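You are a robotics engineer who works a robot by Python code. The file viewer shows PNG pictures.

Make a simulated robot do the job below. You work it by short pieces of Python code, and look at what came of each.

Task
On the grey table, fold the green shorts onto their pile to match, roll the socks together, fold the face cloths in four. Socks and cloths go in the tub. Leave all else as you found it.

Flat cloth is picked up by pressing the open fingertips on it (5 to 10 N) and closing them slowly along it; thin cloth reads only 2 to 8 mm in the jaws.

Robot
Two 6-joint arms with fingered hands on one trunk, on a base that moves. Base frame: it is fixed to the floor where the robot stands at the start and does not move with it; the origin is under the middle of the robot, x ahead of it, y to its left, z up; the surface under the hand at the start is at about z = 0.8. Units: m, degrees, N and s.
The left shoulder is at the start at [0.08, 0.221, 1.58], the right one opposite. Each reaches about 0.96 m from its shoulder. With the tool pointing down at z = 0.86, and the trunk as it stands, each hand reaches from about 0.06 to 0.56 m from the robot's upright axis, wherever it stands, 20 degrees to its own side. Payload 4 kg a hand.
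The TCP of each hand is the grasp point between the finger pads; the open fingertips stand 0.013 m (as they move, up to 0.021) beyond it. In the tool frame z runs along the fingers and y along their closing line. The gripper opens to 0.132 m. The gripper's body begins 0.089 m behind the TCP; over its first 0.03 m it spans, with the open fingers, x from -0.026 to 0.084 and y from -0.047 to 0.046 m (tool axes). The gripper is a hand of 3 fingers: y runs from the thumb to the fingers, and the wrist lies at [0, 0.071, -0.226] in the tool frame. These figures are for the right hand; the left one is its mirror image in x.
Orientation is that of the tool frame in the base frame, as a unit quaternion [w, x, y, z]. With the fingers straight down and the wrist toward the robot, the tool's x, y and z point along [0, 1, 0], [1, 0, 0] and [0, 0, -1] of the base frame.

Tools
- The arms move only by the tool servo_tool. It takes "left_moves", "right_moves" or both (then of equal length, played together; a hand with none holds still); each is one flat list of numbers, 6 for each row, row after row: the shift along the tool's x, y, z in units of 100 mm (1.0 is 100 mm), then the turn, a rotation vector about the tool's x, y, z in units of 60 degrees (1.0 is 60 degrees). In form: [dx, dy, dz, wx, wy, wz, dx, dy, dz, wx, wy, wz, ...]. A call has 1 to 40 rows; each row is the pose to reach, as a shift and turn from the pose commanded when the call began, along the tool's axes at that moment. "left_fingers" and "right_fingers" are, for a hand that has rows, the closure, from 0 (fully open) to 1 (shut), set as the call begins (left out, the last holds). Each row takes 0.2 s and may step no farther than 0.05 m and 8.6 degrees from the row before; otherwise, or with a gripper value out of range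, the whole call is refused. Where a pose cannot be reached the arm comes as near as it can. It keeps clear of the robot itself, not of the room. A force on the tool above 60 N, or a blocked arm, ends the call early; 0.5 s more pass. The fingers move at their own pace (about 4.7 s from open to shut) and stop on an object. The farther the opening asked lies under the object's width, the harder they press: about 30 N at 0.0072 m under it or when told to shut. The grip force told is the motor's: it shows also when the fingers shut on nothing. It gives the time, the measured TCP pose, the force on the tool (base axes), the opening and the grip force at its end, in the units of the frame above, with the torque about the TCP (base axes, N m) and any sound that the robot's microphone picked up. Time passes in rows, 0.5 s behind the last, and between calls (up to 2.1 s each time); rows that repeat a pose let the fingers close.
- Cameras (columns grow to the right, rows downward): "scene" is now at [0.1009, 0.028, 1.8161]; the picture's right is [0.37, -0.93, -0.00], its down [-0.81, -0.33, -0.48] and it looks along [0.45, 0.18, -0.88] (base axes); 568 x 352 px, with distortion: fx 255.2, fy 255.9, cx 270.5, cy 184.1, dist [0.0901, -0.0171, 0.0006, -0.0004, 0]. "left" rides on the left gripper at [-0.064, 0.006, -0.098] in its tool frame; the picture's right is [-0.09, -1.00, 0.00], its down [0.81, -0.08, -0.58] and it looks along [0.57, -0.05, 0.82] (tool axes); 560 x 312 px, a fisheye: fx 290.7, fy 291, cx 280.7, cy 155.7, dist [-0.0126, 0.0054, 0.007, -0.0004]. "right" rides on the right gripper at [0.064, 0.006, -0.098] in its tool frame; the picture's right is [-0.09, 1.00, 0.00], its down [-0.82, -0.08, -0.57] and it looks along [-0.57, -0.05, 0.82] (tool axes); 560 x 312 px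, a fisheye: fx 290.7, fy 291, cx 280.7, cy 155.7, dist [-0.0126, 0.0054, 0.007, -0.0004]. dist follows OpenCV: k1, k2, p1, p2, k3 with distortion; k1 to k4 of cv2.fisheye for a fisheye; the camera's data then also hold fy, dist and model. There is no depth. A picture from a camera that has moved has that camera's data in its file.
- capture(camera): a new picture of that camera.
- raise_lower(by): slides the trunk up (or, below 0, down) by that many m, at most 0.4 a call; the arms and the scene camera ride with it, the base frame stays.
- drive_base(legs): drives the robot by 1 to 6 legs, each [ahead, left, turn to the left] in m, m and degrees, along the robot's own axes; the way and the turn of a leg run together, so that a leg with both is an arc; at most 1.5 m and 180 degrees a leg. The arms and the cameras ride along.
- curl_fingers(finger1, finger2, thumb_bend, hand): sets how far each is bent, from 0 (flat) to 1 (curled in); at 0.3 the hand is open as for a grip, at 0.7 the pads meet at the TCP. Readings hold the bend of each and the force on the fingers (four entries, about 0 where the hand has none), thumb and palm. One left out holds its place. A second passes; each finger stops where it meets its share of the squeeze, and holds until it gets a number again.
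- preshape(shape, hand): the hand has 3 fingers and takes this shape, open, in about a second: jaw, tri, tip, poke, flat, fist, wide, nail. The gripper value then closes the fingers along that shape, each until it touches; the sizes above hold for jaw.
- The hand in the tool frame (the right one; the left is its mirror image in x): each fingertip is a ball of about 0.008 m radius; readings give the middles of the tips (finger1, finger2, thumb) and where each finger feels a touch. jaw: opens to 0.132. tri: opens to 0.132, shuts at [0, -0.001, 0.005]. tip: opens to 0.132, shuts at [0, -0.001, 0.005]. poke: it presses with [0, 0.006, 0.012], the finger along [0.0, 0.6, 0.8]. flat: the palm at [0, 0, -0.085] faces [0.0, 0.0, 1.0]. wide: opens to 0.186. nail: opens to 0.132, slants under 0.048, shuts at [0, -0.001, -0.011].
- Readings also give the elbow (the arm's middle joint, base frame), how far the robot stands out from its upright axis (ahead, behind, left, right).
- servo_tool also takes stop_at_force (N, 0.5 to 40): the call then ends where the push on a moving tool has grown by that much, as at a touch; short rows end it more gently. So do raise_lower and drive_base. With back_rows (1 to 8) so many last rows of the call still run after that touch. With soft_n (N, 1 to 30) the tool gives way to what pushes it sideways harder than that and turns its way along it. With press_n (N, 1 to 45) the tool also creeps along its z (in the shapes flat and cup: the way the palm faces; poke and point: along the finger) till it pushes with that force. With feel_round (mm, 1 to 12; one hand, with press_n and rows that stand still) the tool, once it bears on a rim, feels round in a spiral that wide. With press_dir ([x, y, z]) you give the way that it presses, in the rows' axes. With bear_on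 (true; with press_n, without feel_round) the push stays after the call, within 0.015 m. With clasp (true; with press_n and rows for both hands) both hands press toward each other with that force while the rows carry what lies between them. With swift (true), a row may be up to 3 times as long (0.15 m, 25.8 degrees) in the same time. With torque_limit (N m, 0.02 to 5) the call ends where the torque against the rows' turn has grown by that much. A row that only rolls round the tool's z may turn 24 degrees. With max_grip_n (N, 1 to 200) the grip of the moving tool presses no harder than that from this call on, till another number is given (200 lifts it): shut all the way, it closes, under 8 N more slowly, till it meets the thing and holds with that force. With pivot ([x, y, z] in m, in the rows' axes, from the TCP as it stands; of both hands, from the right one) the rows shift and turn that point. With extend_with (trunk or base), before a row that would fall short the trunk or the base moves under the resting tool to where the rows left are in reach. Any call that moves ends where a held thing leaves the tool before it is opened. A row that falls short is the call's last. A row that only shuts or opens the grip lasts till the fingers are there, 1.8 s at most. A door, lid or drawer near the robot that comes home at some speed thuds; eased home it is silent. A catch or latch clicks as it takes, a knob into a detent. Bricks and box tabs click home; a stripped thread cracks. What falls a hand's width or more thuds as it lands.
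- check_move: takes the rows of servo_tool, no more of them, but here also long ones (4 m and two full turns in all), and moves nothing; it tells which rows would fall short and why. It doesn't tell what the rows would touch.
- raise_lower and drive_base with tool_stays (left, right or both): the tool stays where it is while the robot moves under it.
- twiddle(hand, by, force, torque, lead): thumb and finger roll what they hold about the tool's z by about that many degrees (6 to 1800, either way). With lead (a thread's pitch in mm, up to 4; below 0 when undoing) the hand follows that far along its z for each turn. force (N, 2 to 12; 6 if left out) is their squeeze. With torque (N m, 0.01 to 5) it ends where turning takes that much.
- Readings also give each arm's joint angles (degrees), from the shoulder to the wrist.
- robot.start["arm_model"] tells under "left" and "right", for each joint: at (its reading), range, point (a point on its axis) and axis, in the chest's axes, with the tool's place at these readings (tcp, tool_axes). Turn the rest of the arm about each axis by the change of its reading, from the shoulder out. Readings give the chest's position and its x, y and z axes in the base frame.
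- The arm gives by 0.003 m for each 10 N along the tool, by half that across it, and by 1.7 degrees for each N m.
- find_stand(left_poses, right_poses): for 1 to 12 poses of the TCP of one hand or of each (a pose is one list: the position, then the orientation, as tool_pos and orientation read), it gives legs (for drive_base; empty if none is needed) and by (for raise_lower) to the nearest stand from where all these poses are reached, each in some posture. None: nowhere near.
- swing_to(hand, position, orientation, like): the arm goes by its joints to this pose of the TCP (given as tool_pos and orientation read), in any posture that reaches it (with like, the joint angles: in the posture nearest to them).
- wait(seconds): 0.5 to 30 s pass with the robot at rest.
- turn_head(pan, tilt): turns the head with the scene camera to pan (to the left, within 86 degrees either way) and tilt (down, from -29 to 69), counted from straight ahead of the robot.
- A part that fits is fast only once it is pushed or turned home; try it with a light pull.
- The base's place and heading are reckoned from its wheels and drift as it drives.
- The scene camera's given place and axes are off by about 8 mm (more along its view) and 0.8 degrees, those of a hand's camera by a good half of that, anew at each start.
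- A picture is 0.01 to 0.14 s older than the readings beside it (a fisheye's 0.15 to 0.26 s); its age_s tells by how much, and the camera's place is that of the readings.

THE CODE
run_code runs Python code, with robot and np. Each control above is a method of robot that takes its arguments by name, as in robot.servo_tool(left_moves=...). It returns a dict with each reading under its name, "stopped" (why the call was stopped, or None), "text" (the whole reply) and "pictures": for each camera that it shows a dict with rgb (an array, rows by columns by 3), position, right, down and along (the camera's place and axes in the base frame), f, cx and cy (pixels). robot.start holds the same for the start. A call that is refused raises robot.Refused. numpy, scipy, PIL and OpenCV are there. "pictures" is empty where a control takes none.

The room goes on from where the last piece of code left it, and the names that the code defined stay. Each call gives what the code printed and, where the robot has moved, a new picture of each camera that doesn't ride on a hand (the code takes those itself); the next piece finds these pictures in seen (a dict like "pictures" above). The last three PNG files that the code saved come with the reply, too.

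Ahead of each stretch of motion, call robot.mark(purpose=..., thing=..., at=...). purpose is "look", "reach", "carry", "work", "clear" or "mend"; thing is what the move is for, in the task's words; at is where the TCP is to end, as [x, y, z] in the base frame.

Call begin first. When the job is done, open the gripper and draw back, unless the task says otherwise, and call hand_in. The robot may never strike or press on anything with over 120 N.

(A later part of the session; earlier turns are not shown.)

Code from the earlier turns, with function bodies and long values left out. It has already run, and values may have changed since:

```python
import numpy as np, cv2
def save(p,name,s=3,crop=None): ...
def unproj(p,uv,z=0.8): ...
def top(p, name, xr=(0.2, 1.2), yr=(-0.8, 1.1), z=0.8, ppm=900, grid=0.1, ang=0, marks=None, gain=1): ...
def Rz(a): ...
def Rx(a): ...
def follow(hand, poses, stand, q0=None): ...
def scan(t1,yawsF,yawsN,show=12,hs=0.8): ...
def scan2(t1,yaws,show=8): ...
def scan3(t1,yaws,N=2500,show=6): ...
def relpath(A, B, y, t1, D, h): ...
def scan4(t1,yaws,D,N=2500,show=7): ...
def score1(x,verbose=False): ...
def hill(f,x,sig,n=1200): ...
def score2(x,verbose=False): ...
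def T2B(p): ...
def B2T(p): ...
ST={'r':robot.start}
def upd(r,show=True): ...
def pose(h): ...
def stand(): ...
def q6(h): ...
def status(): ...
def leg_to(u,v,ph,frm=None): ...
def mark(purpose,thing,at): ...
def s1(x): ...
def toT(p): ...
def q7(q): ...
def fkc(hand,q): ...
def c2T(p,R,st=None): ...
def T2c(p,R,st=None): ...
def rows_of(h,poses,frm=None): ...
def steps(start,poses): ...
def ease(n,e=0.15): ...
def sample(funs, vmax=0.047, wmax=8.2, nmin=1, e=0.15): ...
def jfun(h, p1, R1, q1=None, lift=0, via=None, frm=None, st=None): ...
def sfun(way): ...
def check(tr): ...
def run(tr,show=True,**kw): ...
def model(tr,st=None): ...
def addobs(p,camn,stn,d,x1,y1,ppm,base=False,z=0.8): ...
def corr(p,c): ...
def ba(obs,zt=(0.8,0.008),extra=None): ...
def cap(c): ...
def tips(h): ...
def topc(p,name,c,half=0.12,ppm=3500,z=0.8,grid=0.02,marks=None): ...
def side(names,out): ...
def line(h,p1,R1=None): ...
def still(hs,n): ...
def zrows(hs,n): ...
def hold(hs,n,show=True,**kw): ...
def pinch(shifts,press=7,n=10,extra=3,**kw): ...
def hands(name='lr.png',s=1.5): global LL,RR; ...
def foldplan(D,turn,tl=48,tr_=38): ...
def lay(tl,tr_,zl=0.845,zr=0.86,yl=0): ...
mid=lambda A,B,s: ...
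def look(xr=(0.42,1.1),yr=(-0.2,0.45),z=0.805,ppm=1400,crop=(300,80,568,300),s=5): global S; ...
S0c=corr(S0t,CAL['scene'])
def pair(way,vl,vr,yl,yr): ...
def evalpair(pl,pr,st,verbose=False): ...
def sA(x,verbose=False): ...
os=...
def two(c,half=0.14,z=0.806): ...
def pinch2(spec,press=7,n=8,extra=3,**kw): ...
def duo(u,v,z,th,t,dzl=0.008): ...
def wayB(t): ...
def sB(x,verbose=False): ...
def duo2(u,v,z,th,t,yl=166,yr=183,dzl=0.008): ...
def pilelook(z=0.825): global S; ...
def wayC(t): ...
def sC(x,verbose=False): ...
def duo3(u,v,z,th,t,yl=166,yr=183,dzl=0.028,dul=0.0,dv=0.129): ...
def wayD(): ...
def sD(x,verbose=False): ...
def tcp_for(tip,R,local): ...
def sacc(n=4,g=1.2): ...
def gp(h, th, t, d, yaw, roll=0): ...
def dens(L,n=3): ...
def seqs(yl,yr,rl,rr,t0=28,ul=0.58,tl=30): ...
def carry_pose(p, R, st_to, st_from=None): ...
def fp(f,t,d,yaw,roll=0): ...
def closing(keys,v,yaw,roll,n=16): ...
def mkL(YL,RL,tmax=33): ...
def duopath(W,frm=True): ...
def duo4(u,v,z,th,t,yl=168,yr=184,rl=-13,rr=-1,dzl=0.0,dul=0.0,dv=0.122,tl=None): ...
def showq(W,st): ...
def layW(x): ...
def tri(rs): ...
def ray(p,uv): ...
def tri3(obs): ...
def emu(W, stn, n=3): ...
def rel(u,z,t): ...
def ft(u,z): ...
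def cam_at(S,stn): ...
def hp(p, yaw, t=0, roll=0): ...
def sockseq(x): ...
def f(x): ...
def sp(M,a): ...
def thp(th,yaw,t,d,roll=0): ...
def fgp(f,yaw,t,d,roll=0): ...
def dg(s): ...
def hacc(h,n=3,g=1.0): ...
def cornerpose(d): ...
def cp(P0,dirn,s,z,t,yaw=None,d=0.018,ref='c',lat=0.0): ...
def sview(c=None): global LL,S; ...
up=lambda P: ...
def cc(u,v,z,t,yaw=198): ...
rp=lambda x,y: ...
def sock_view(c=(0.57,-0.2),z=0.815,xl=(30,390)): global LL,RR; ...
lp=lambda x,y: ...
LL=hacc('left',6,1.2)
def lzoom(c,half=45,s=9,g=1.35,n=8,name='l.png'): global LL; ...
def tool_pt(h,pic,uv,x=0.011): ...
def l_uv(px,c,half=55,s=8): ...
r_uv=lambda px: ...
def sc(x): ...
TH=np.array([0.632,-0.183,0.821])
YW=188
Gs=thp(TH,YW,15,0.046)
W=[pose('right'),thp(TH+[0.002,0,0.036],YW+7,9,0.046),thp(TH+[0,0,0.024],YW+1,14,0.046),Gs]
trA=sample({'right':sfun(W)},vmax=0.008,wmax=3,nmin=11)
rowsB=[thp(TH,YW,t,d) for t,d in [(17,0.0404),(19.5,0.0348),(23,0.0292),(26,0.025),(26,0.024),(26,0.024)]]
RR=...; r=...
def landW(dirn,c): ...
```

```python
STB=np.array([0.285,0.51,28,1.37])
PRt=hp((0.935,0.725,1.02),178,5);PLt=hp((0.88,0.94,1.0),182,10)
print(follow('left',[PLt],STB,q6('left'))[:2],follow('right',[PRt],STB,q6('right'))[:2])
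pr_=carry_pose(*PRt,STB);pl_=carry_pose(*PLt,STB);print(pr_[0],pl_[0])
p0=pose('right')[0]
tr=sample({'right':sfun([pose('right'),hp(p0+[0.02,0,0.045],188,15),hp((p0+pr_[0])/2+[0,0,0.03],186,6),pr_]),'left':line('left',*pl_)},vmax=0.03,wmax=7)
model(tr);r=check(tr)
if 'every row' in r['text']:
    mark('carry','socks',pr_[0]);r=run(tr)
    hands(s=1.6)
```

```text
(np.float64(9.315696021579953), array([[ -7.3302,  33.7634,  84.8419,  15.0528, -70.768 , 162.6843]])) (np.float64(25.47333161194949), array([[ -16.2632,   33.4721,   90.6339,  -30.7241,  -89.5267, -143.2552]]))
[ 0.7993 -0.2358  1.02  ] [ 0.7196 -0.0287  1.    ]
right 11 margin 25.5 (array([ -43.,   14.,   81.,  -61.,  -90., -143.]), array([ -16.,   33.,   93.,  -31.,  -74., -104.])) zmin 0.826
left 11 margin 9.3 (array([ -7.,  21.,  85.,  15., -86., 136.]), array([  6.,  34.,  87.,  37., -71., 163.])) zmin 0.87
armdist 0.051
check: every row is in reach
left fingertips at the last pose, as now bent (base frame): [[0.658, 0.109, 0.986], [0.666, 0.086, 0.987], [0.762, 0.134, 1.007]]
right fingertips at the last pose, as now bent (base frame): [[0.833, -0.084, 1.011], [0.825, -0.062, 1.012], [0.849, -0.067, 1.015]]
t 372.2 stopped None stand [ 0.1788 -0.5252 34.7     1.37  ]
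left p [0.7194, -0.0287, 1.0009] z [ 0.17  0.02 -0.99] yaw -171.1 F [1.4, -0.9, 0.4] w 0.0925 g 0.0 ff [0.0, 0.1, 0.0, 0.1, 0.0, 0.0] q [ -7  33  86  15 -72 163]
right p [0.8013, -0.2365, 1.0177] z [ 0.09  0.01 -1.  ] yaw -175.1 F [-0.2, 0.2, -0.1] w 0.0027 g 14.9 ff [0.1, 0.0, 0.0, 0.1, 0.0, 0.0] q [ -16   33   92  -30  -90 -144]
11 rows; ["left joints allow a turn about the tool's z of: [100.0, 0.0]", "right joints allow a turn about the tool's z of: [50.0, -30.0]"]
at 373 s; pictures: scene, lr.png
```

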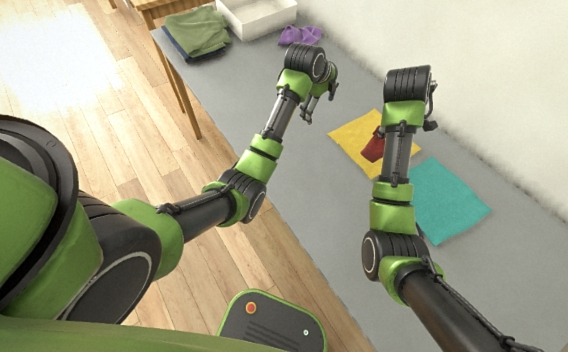

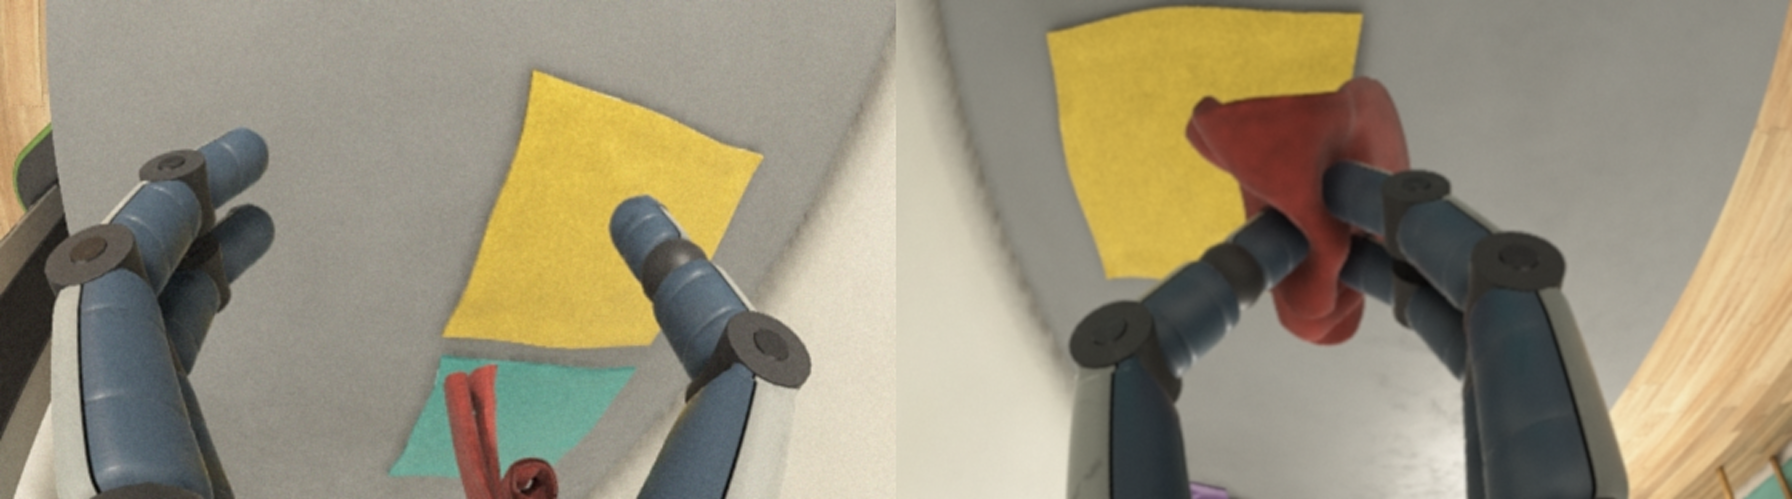

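```python
leg=leg_to(0.27,0.51,28);print(leg)
mark('carry','socks',(0.92,0.725,1.02))
r=upd(robot.drive_base(legs=[leg]))
S=sacc(3,0.9);save(S,'s.png',2.4);hands(s=1.6)
```

```text
[0.6168217125441184, 0.8370752678346098, -6.700000000000003]
t 379.1 stopped None stand [ 0.2577  0.506  29.      1.37  ]
left p [0.8491, 0.9506, 0.9998] z [ 0.17  0.   -0.99] yaw -176.8 F [0.8, -0.6, 0.7] w 0.0925 g 0.0 ff [0.1, 0.1, 0.0, 0.1, 0.1, 0.1] q [ -7  33  87  15 -72 163]
right p [0.91, 0.7354, 1.0174] z [ 0.09 -0.   -1.  ] yaw 179.1 F [-0.1, -0.1, 0.0] w 0.0025 g 15.2 ff [0.0, 0.0, 0.0, 0.0, 0.0, 0.1] q [ -16   33   92  -30  -90 -144]
at 380 s; pictures: scene, s.png, lr.png
```

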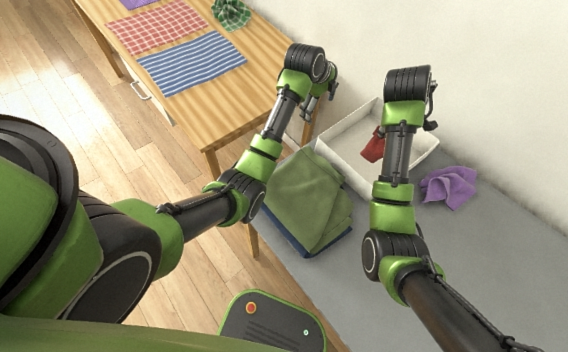

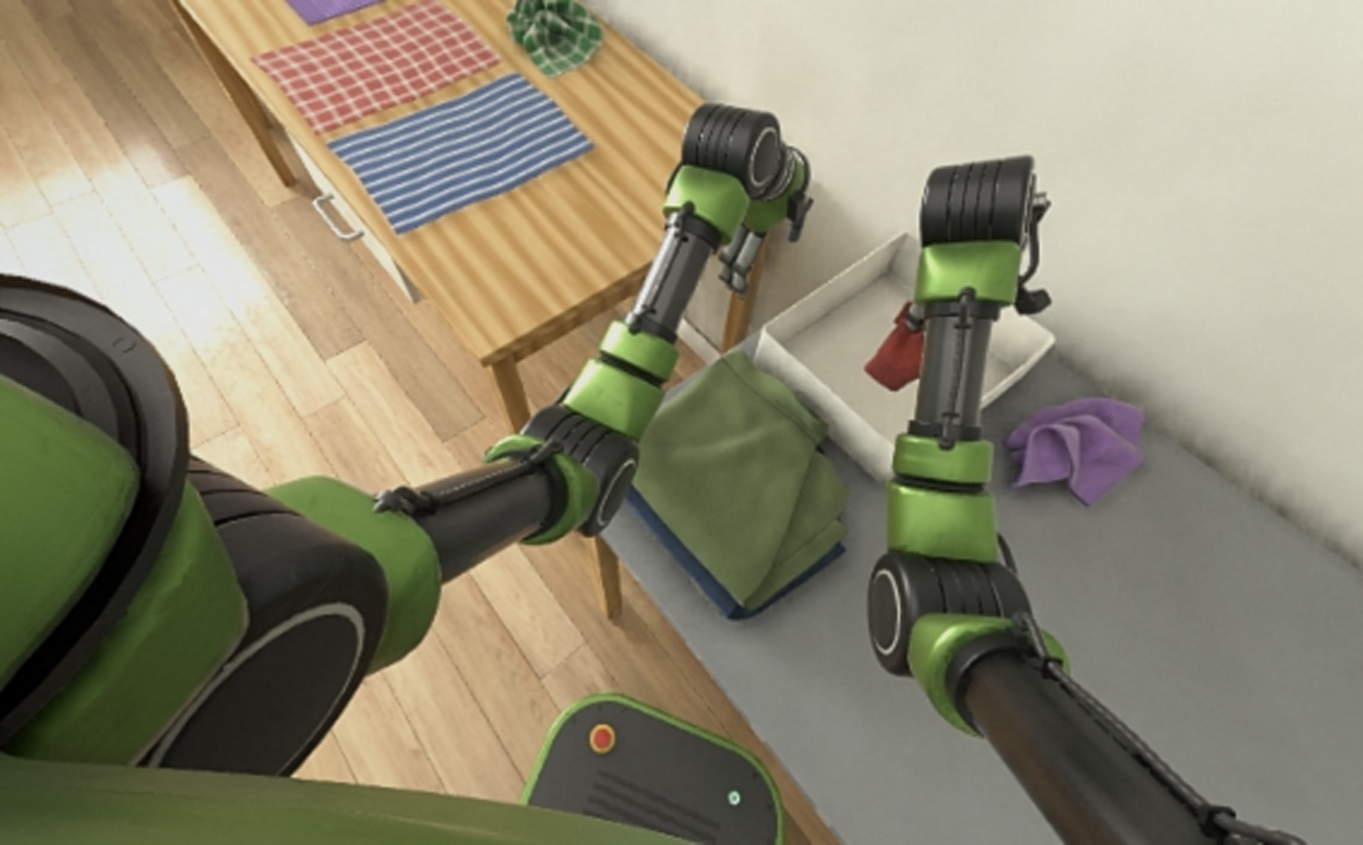

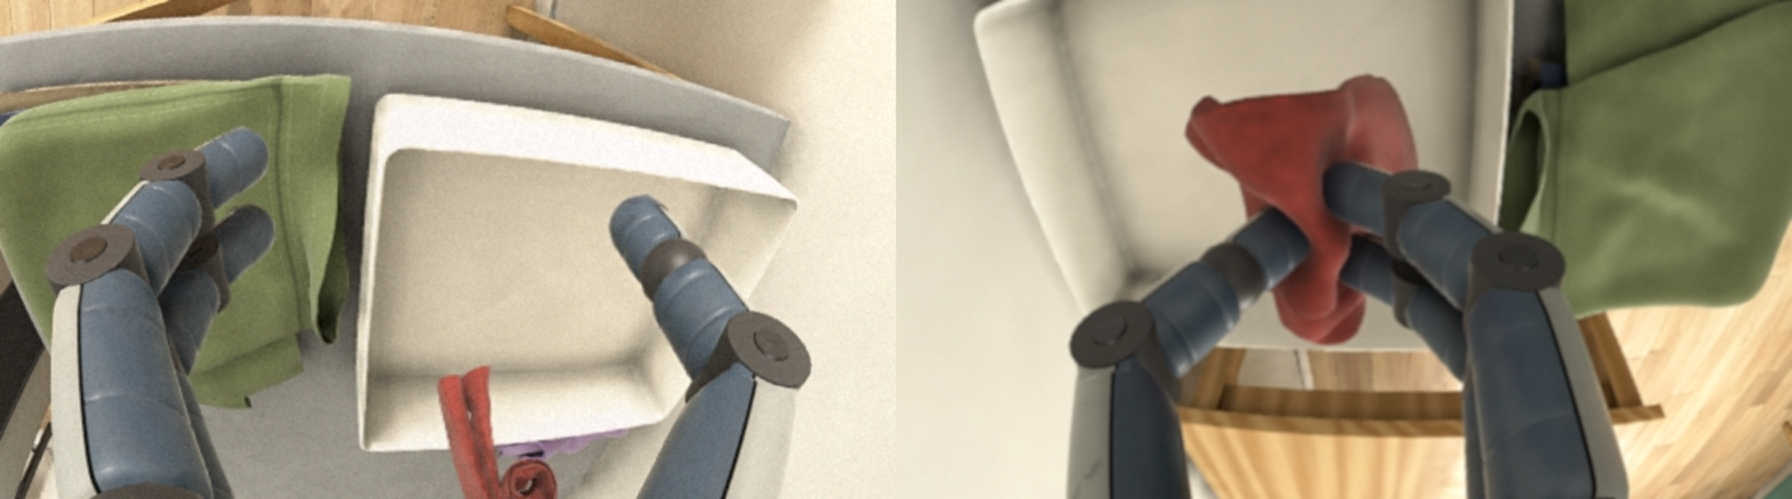

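```python
Lp=lambda x,y:[[x/1.6,y/1.6]];Rp=lambda x,y:[[x/1.6-560,y/1.6]];Sp=lambda x,y:[[x/2.4,y/2.4]]
print('near-left rim',tri3([(LL,Lp(385,150)),(S,Sp(762,328))]))
print('far-left rim',tri3([(LL,Lp(797,200)),(S,Sp(905,233))]))
print('far-right rim',tri3([(RR,Rp(976,18)),(S,Sp(1055,338))]))
for nm,x,y in[('nr rim',364,448),('nl rim',385,150),('fl rim',797,200)]: print(nm,unproj(LL,Lp(x,y),0.885).round(3))
for nm,x,y in[('nr floor',383,382),('fr floor',640,366)]: print(nm,unproj(LL,Lp(x,y),0.805).round(3))
print('fl floor',unproj(RR,Rp(1130,275),0.805).round(3),'near rim',unproj(RR,Rp(1510,30),0.885).round(3),unproj(RR,Rp(1502,200),0.885).round(3),'near floor',unproj(RR,Rp(1478,30),0.805).round(3),unproj(RR,Rp(1470,180),0.805).round(3))
print('cuff',tri3([(LL,Lp(465,374)),(S,Sp(866,370))]))
top(LL,'a.png',xr=(0.78,1.2),yr=(0.58,1.0),ppm=1800,grid=0.02,z=0.885);top(LL,'b.png',xr=(0.78,1.2),yr=(0.58,1.0),ppm=1800,grid=0.02,z=0.805);side(['a.png','b.png'],'ab.png');os.remove('a.png');os.remove('b.png')
```

```text
near-left rim (array([0.843 , 0.9182, 0.8897]), [0.0002, 0.0002])
far-left rim (array([1.1592, 0.9113, 0.8838]), [0.0006, 0.0006])
far-right rim (array([1.1643, 0.6404, 0.8724]), [0.0005, 0.0005])
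nr rim [[0.839 0.642 0.885]]
nl rim [[0.843 0.916 0.885]]
fl rim [[1.158 0.912 0.885]]
nr floor [[0.862 0.636 0.805]]
fr floor [[1.167 0.632 0.805]]
fl floor [[1.159 0.912 0.805]] near rim [[0.835 0.704 0.885]] [[0.836 0.801 0.885]] near floor [[0.837 0.717 0.805]] [[0.842 0.829 0.805]]
cuff (array([0.9006, 0.7685, 0.9   ]), [0.0054, 0.0054])
at 380 s; pictures: ab.png
```

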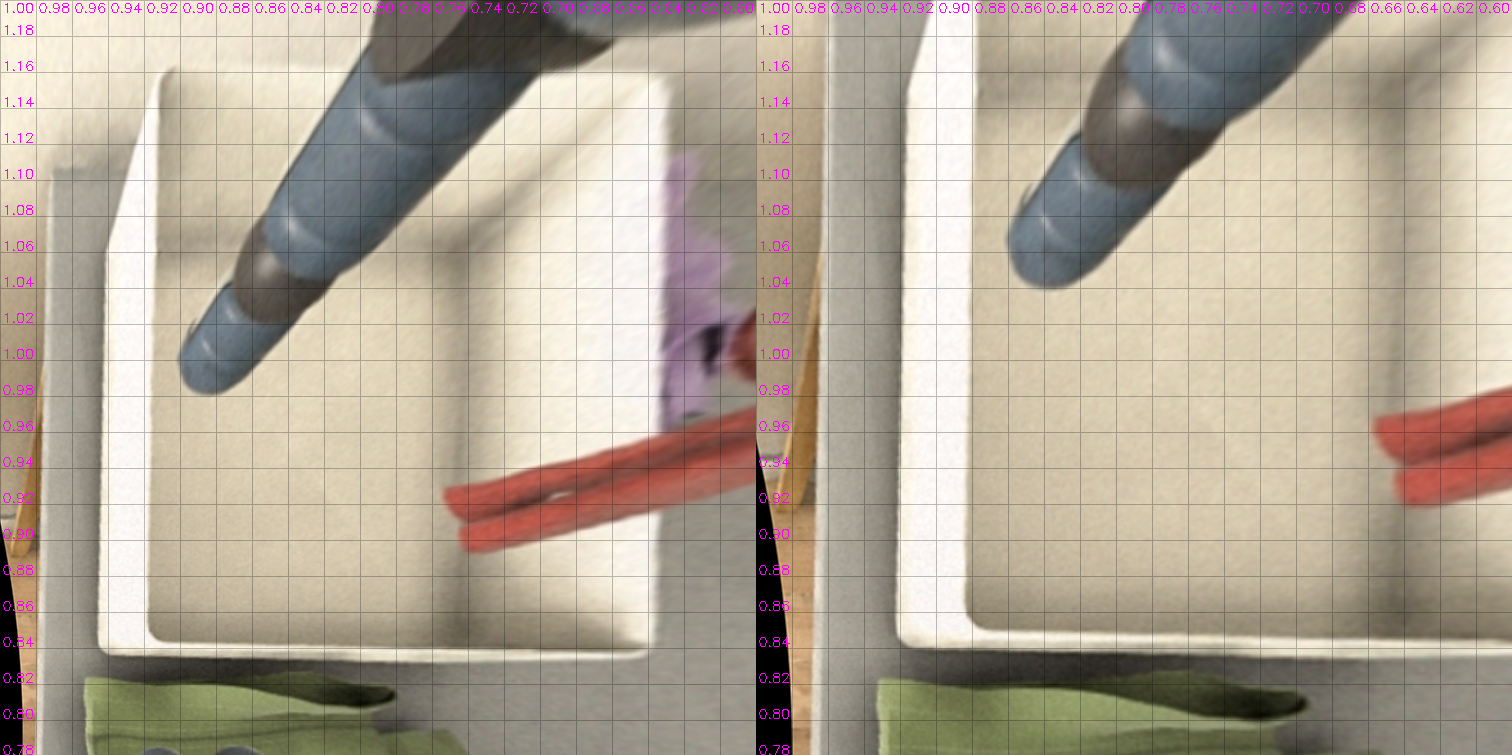

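```python
V=0.708
WA=[pose('right'),cc(0.942,0.72,0.965,5,179),cc(0.945,V,0.918,3,178),cc(0.915,V,0.89,-4,178),cc(0.876,V,0.868,-15,178)]
WB=[WA[-1],cc(0.895,V,0.862,-22,178),cc(0.92,V,0.854,-27,178),cc(0.942,V,0.843,-27,178)]
for W in(WA,WB):
    m,Q,C=follow('right',dens(W,2),stand(),q6('right'));print(m,None if Q is None else np.round(Q[::2]).astype(int).tolist())
r=robot.check_move(right_moves=rows_of('right',dens(WA+WB[1:],3)[1:]));print(r['text'][:500])
```

```text
26.47310921573761 [[-16, 34, 89, -30, -89, -143], [-13, 33, 82, -29, -80, -142], [-11, 31, 78, -28, -76, -139], [-11, 30, 76, -24, -79, -139], [-11, 31, 73, -16, -84, -140]]
-1.4076328832089935 [[-11, 31, 73, -16, -84, -140], [-8, 38, 60, -11, -83, -141], [-5, 47, 41, -8, -78, -143], [-4, 56, 21, -8, -66, -142]]
every row is in reach
right fingertips at the last pose, as now bent (base frame): [[0.781, 0.868, 0.843], [0.776, 0.892, 0.845], [0.796, 0.883, 0.836]]
at 380 s; pictures: scene
```

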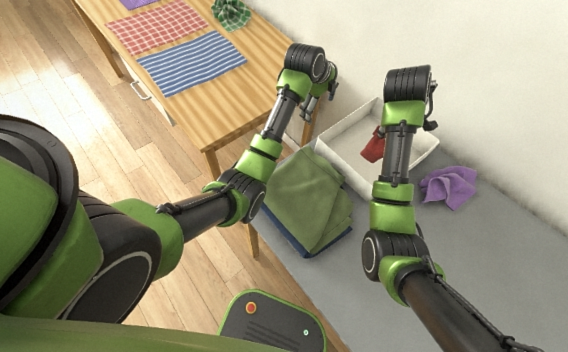

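```python
mark('carry','socks',WA[-1][0])
r=upd(robot.raise_lower(by=-0.05),False)
WA=[pose('right'),cc(0.938,0.716,0.94,4,179),cc(0.942,V,0.915,2,178),cc(0.912,V,0.889,-5,178),cc(0.877,V,0.869,-15,178)]
tr=sample({'right':sfun(WA)},vmax=0.016,wmax=6);model(tr);r=check(tr)
if 'every row' in r['text']: r=run(tr)
hands(s=1.6);lzoom((0.90,0.745,0.835),half=45,s=9,g=1.0,n=4)
```

```text
right 10 margin 23.6 (array([ -15.,   32.,   78.,  -30.,  -91., -144.]), array([ -11.,   34.,   88.,  -16.,  -83., -142.])) zmin 0.873
check: every row is in reach
right fingertips at the last pose, as now bent (base frame): [[0.717, 0.856, 0.867], [0.712, 0.88, 0.869], [0.733, 0.871, 0.864]]
t 384.1 stopped None stand [ 0.2578  0.5056 28.9     1.3204]
left p [0.8496, 0.9481, 0.9505] z [ 0.17  0.01 -0.99] yaw -176.9 F [0.5, -1.0, 0.7] w 0.0925 g 0.1 ff [0.0, 0.1, 0.1, 0.0, 0.0, 0.1] q [ -7  33  87  15 -72 163]
right p [0.8814, 0.7063, 0.8744] z [-0.25  0.01 -0.97] yaw 177.9 F [7.2, 0.7, 4.8] w 0.0046 g 14.6 ff [0.0, 0.1, 0.1, 0.1, 0.0, 0.1] q [ -10   31   82  -16  -92 -142]
10 rows; ["right joints allow a turn about the tool's z of: [50.0, -30.0]"]
at 388 s; pictures: scene, lr.png, l.png
```

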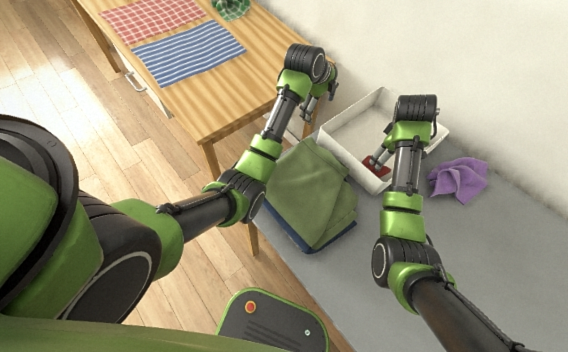

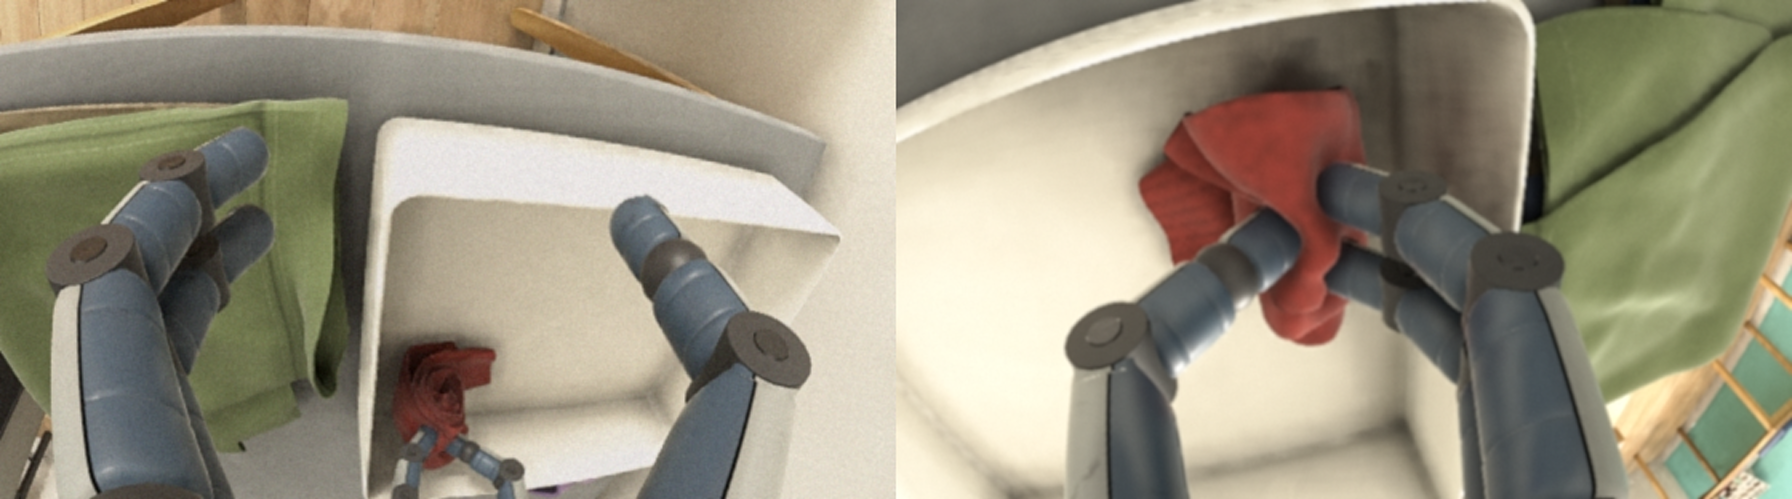

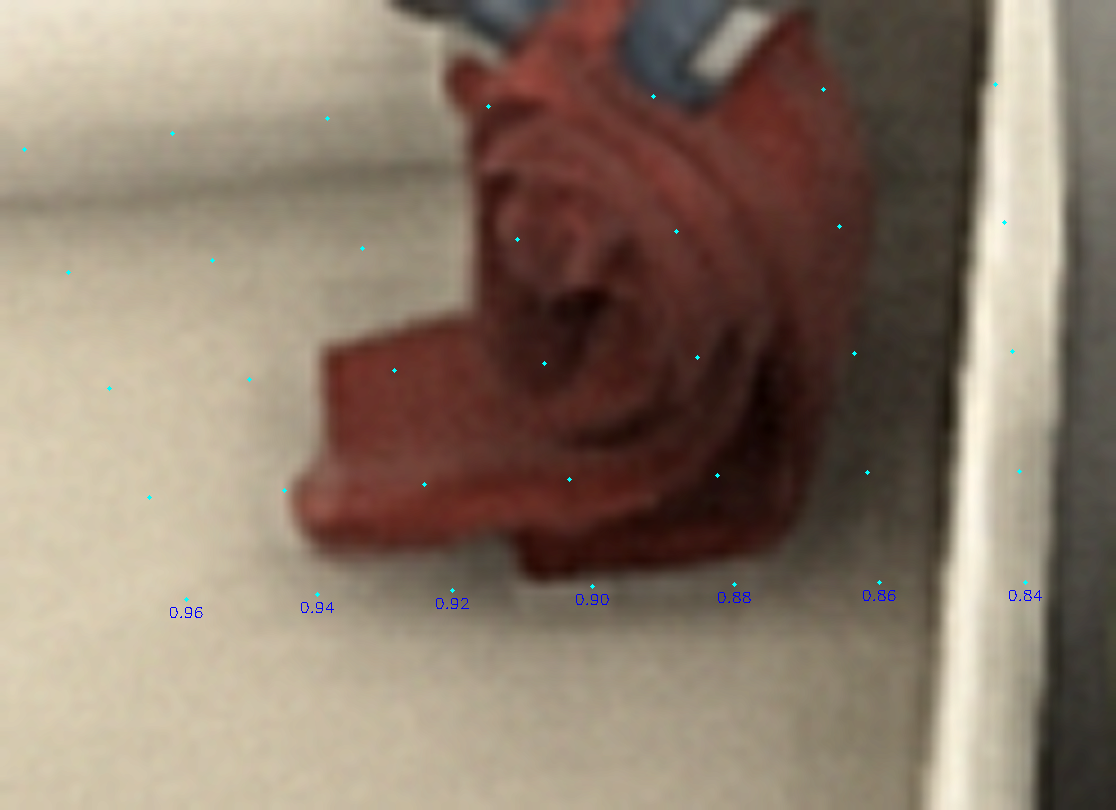

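```python
print(r['right_wrist_torque'],r['text'][-400:])
r=upd(robot.wait(seconds=0.5));print(r['right_wrist_torque'],tips('right').round(4))
LL=hacc('left',3,1.0);save(LL,'l.png',5,(180,150,420,312));S=sacc(3,0.9);save(S,'s.png',6,(300,70,500,220))
print('near rim',unproj(LL,Lp(362,470),0.887).round(3),unproj(LL,Lp(364,400),0.887).round(3))
```

```text
[0.03, -0.17, -0.03] 16.4, -92.5, -141.8]
right_elbow: [0.5, 0.606, 1.018]
right joints allow a turn about the tool's z of: [50.0, -30.0]
trunk travel left (down, up): [-0.573, 0.267]
robot x, y, heading: [0.1518, 0.5468, 40.4]
stands out: [0.8, 0.29, 0.3, 0.3]
chest position: [0.1592, 0.5504, 1.3204]
chest axes: [[0.7611, 0.6486, -0.0037], [-0.6486, 0.7611, 0.0005], [0.0031, 0.0021, 1.0]]
head pan, tilt: [22.0, 60.9]
t 390.7 stopped None stand [ 0.2577  0.5056 28.9     1.3204]
left p [0.8494, 0.9484, 0.9504] z [ 0.17  0.01 -0.99] yaw -176.9 F [0.6, -1.0, 0.6] w 0.0925 g 0.0 ff [0.1, 0.0, 0.1, 0.1, 0.0, 0.1] q [ -7  33  86  15 -72 163]
right p [0.8803, 0.7064, 0.8739] z [-0.26  0.02 -0.97] yaw 177.9 F [6.1, 0.2, 3.8] w 0.0046 g 14.7 ff [0.1, 0.0, 0.0, 0.0, 0.1, 0.0] q [ -10   31   82  -16  -93 -142]
[0.04, -0.04, -0.03] [[0.8767 0.694  0.8698]
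 [0.8801 0.7181 0.8706]
 [0.8967 0.7057 0.8655]]
near rim [[0.835 0.699 0.887]] [[0.836 0.788 0.887]]
at 394 s; pictures: scene, l.png, s.png
```

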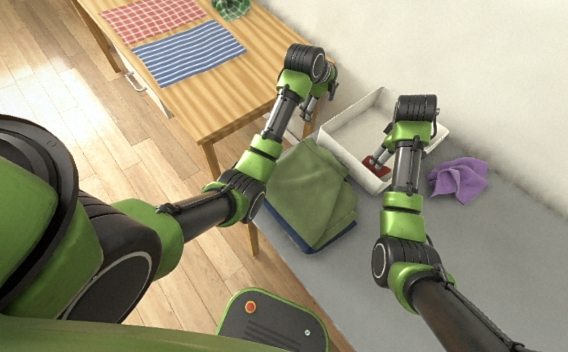

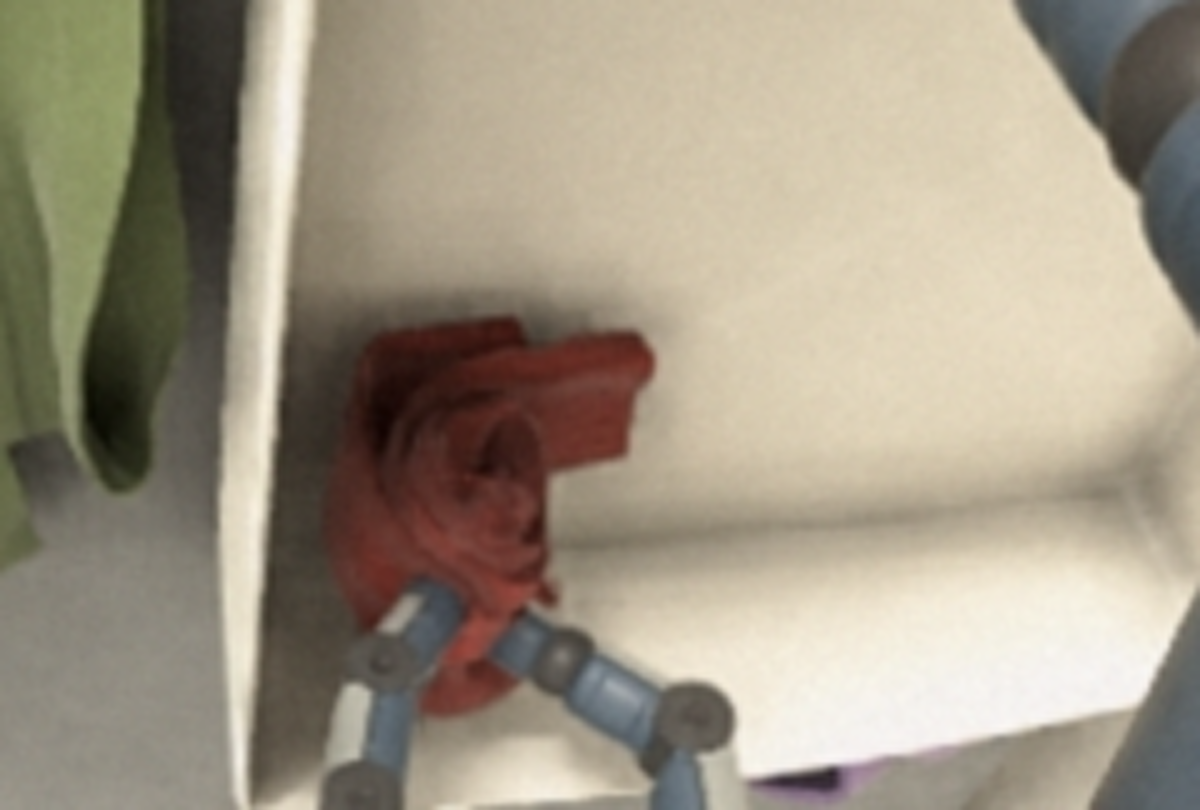

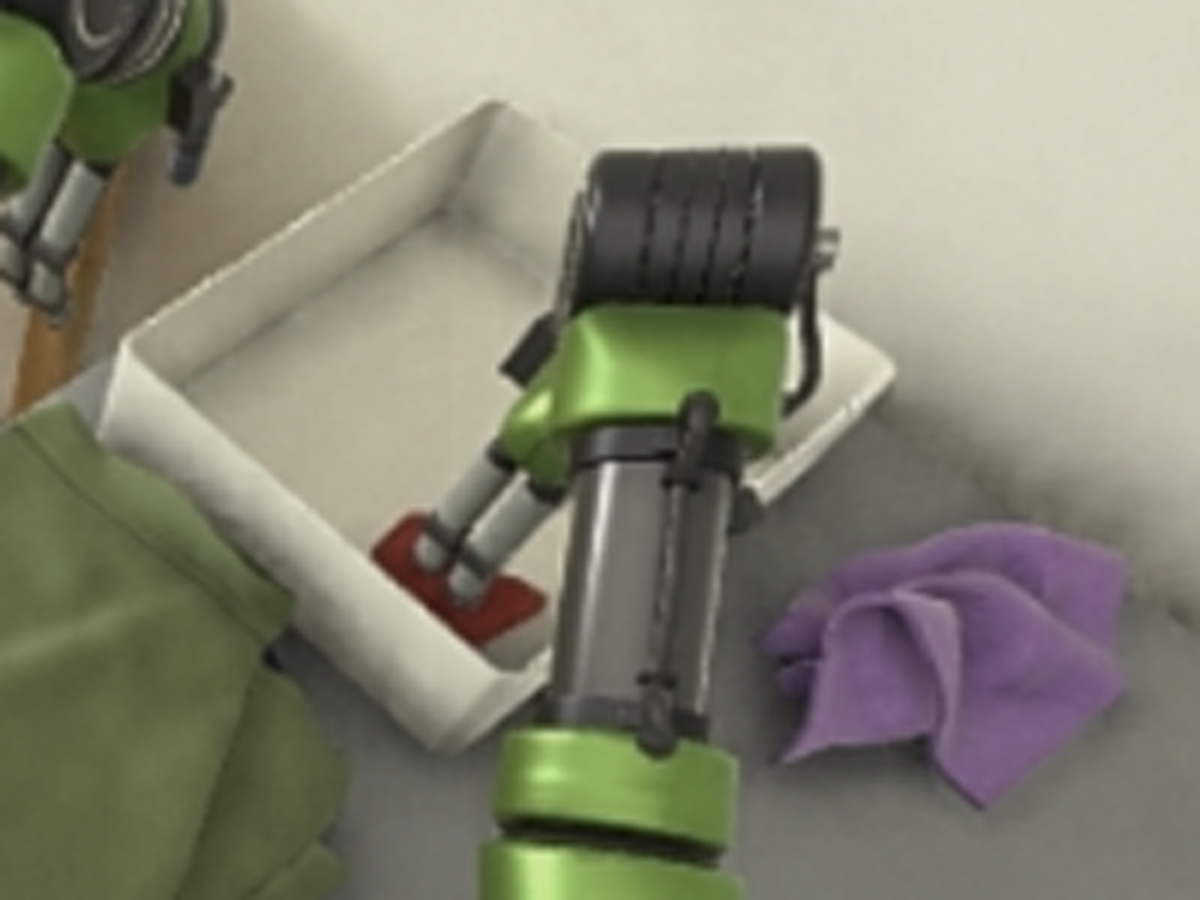

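```python
W=[pose('right'),cc(0.89,V,0.867,-20,178),cc(0.905,V,0.861,-25,178)]
tr=sample({'right':sfun(W)},vmax=0.009,wmax=6);r=check(tr)
if 'every row' in r['text']:
    mark('work','socks',W[-1][0]);r=run(tr)
print(r['right_wrist_torque'])
RR=hacc('right',3,1.0);save(RR,'r.png',2.6,(60,0,460,260));lzoom((0.905,0.745,0.835),half=45,s=9,g=1.25,n=6)
```

```text
check: every row is in reach
right fingertips at the last pose, as now bent (base frame): [[0.743, 0.863, 0.86], [0.742, 0.887, 0.861], [0.759, 0.878, 0.852]]
t 399.1 stopped None stand [ 0.2577  0.5056 28.9     1.3204]
left p [0.8495, 0.9486, 0.9503] z [ 0.17  0.   -0.99] yaw -177.0 F [1.5, -0.8, 0.3] w 0.0925 g 0.0 ff [0.0, 0.1, 0.0, 0.1, 0.0, 0.0] q [ -7  33  86  15 -72 163]
right p [0.9049, 0.7098, 0.863] z [-0.43  0.01 -0.9 ] yaw 178.1 F [-0.6, -0.7, 1.2] w 0.0029 g 14.9 ff [0.0, 0.0, 0.0, 0.1, 0.0, 0.0] q [  -7   40   64   -9  -92 -144]
4 rows; ["right joints allow a turn about the tool's z of: [60.0, -30.0]"]
[0.11, -0.17, 0.02]
at 399 s; pictures: scene, r.png, l.png
```

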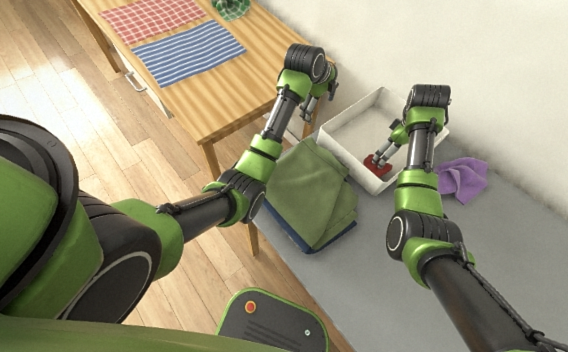

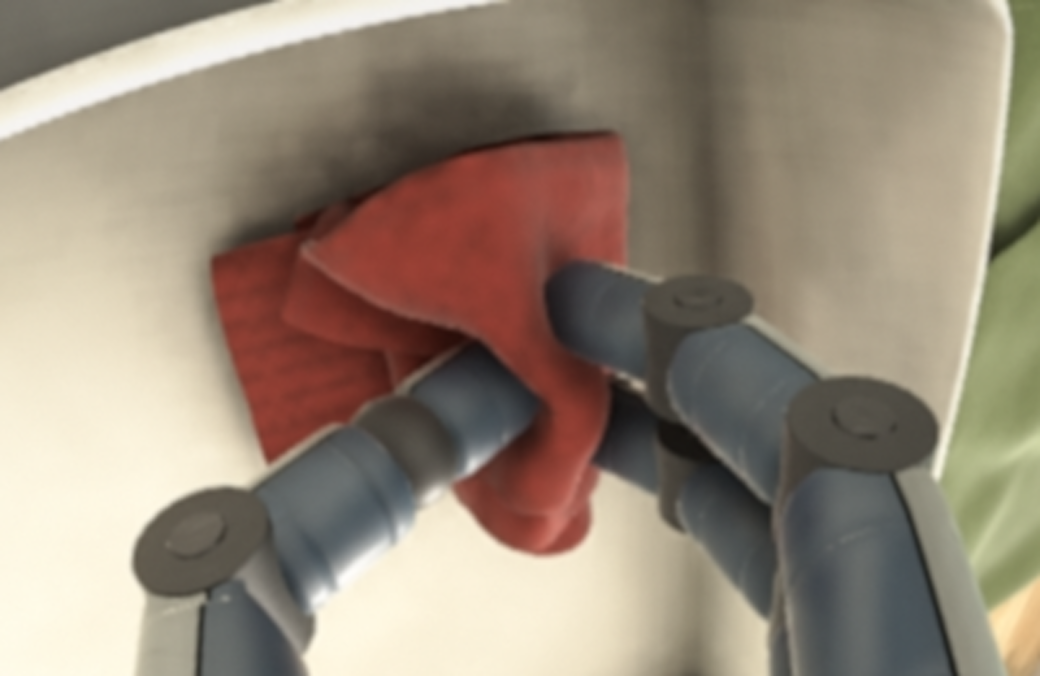

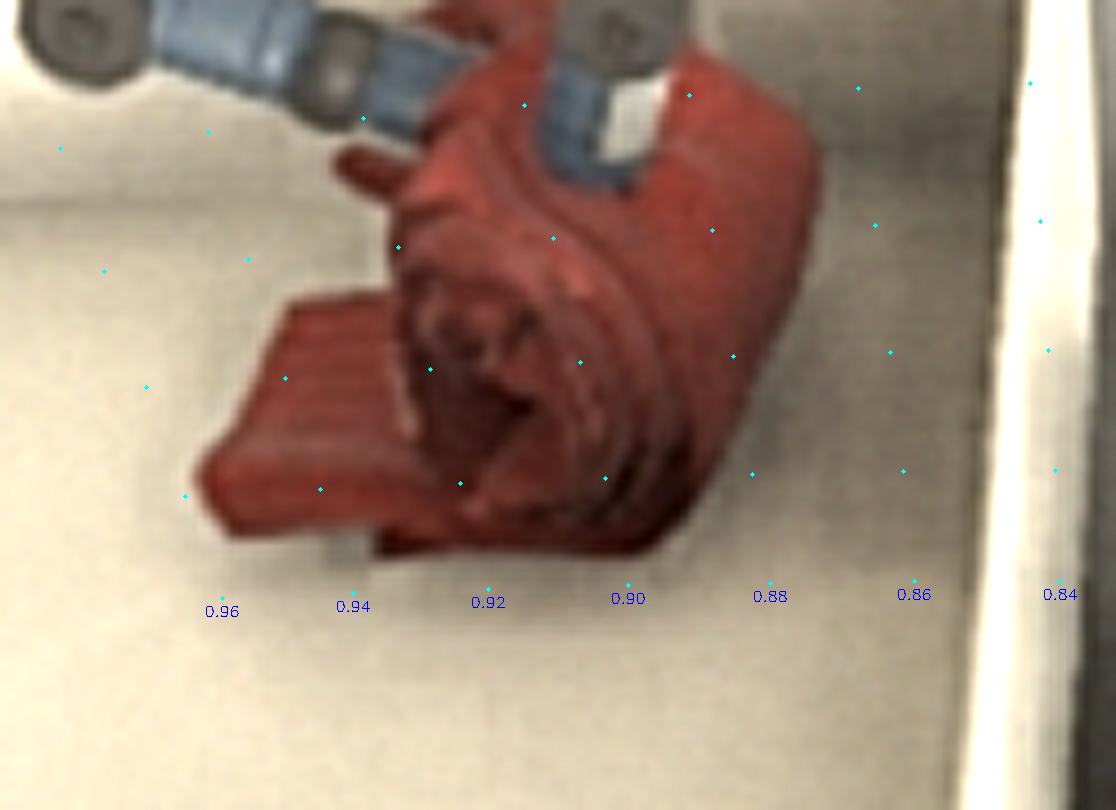

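```python
W=[pose('right'),cc(0.912,V,0.853,-28,178),cc(0.932,V,0.844,-31,178)]
tr=sample({'right':sfun(W)},vmax=0.008,wmax=6);model(tr);r=check(tr)
if 'every row' in r['text']:
    mark('work','socks',W[-1][0]);r=run(tr)
print(tips('right').round(4))
RR=hacc('right',3,1.0);save(RR,'r.png',2.6,(60,0,460,260));lzoom((0.92,0.745,0.83),half=45,s=9,g=1.25,n=6)
```

```text
right 5 margin 13.0 (array([  -6.,   44.,   35.,   -8.,  -89., -145.]), array([  -4.,   53.,   56.,   -5.,  -81., -144.])) zmin 0.848
check: every row is in reach
right fingertips at the last pose, as now bent (base frame): [[0.769, 0.867, 0.846], [0.764, 0.89, 0.846], [0.783, 0.881, 0.841]]
t 400.6 stopped None stand [ 0.2576  0.5056 28.9     1.3204]
left p [0.8491, 0.9484, 0.9505] z [ 0.17  0.01 -0.99] yaw -176.9 F [1.4, -0.9, 0.5] w 0.0925 g 0.1 ff [0.0, 0.0, 0.0, 0.0, 0.0, 0.1] q [ -7  33  87  15 -72 163]
right p [0.9341, 0.7078, 0.8477] z [-0.51  0.02 -0.86] yaw 178.0 F [-0.8, -0.6, 2.0] w 0.0029 g 15.4 ff [0.0, 0.0, 0.0, 0.0, 0.1, 0.0] q [  -4   49   44   -5  -85 -145]
5 rows; ["right joints allow a turn about the tool's z of: [20.0, -20.0]"]
[[0.9254 0.6961 0.8454]
 [0.9264 0.7204 0.8453]
 [0.9435 0.7074 0.8397]]
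at 401 s; pictures: scene, r.png, l.png
```

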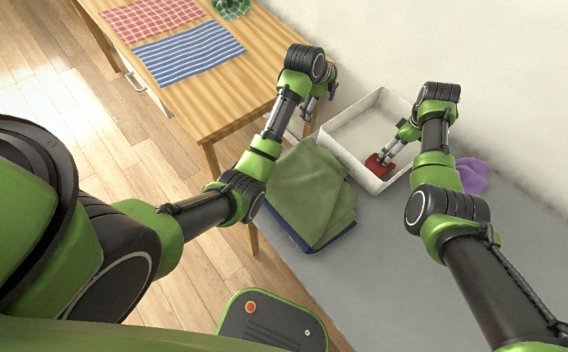

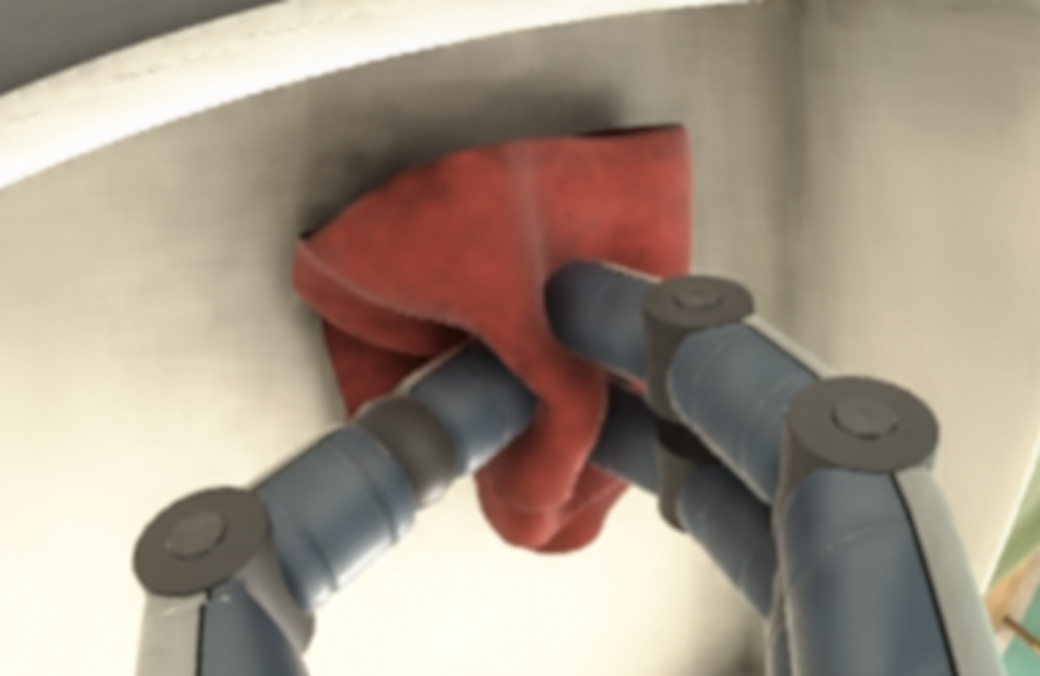

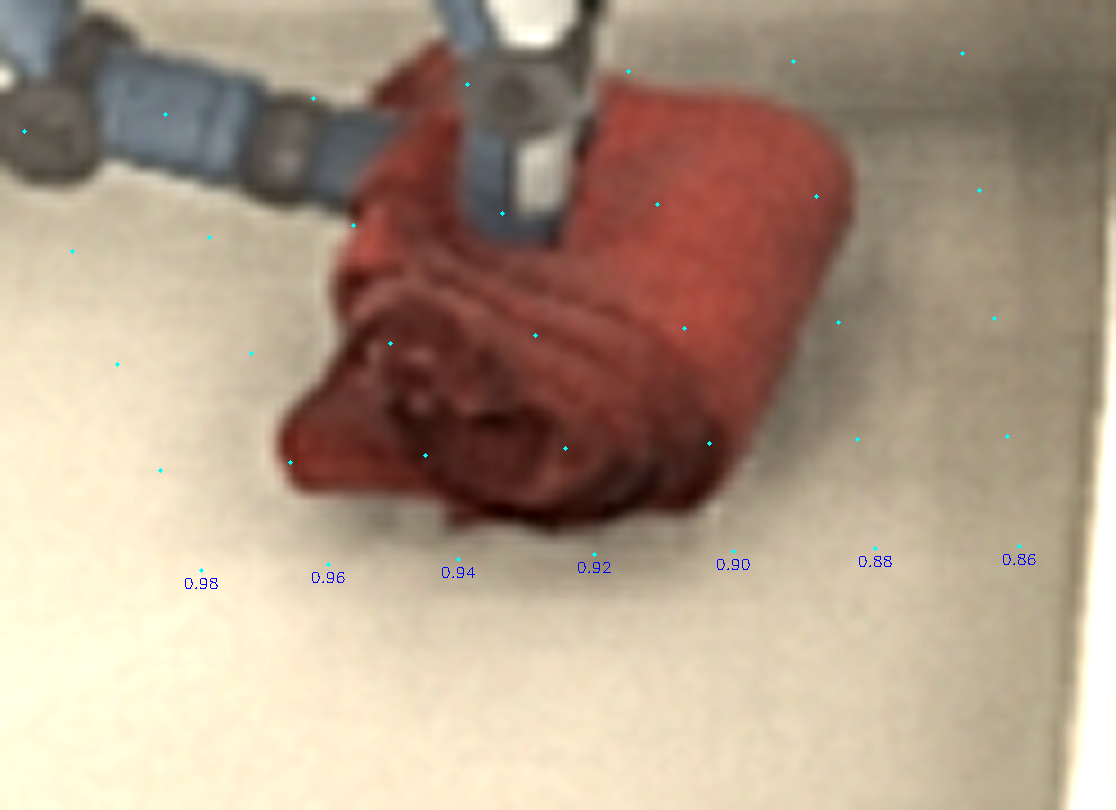

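```python
W=[pose('right'),cc(0.921,V,0.836,-31,178)]
tr=sample({'right':sfun(W)},vmax=0.006,wmax=6);r=run(tr,False)
F0=tips('right')[:2].mean(0);print(F0)
ds=[0.0255,0.031,0.0365,0.042,0.047,0.05];ts=[-27,-22,-17,-13,-9,-5]
ss=[0.0,0.0,0.0,-0.001,-0.002,-0.003];zs_=[0.838,0.837,0.837,0.839,0.845,0.855]
rows=[fgp([F0[0]+s,F0[1],z],178,t,d) for s,z,t,d in zip(ss,zs_,ts,ds)]
E_=hp((0.935,0.70,0.94),178,3)
t2_=sample({'right':sfun([rows[-1],E_])},vmax=0.03,nmin=3)['right']
tr={'right':rows+t2_};r=check(tr)
if 'every row' in r['text']:
    mark('clear','socks',E_[0]);r=run(tr,right_fingers=0.75)
RR=hacc('right',3,1.0);save(RR,'r.png',2.6);lzoom((0.92,0.745,0.82),half=40,s=10,g=1.35,n=8)
```

```text
3 rows; ["right joints allow a turn about the tool's z of: [30.0, -30.0]"]
[0.9162 0.7091 0.838 ]
check: every row is in reach
right fingertips at the last pose, as now bent (base frame): [[0.774, 0.859, 0.934], [0.769, 0.883, 0.934], [0.788, 0.874, 0.939]]
t 404.0 stopped None stand [ 0.2576  0.5056 28.9     1.3204]
left p [0.8492, 0.9486, 0.9504] z [ 0.17  0.   -0.99] yaw -177.0 F [1.3, -0.7, 0.5] w 0.0925 g 0.1 ff [0.0, 0.0, 0.0, 0.0, 0.1, 0.0] q [ -7  33  86  15 -72 163]
right p [0.9344, 0.7002, 0.94] z [ 0.05 -0.   -1.  ] yaw 177.8 F [0.2, 0.0, 0.2] w 0.0321 g 0.1 ff [0.0, 0.0, 0.1, 0.0, 0.1, 0.0] q [ -11   32   90  -27  -87 -145]
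9 rows; ["right joints allow a turn about the tool's z of: [60.0, -20.0]"]
at 404 s; pictures: scene, r.png, l.png
```

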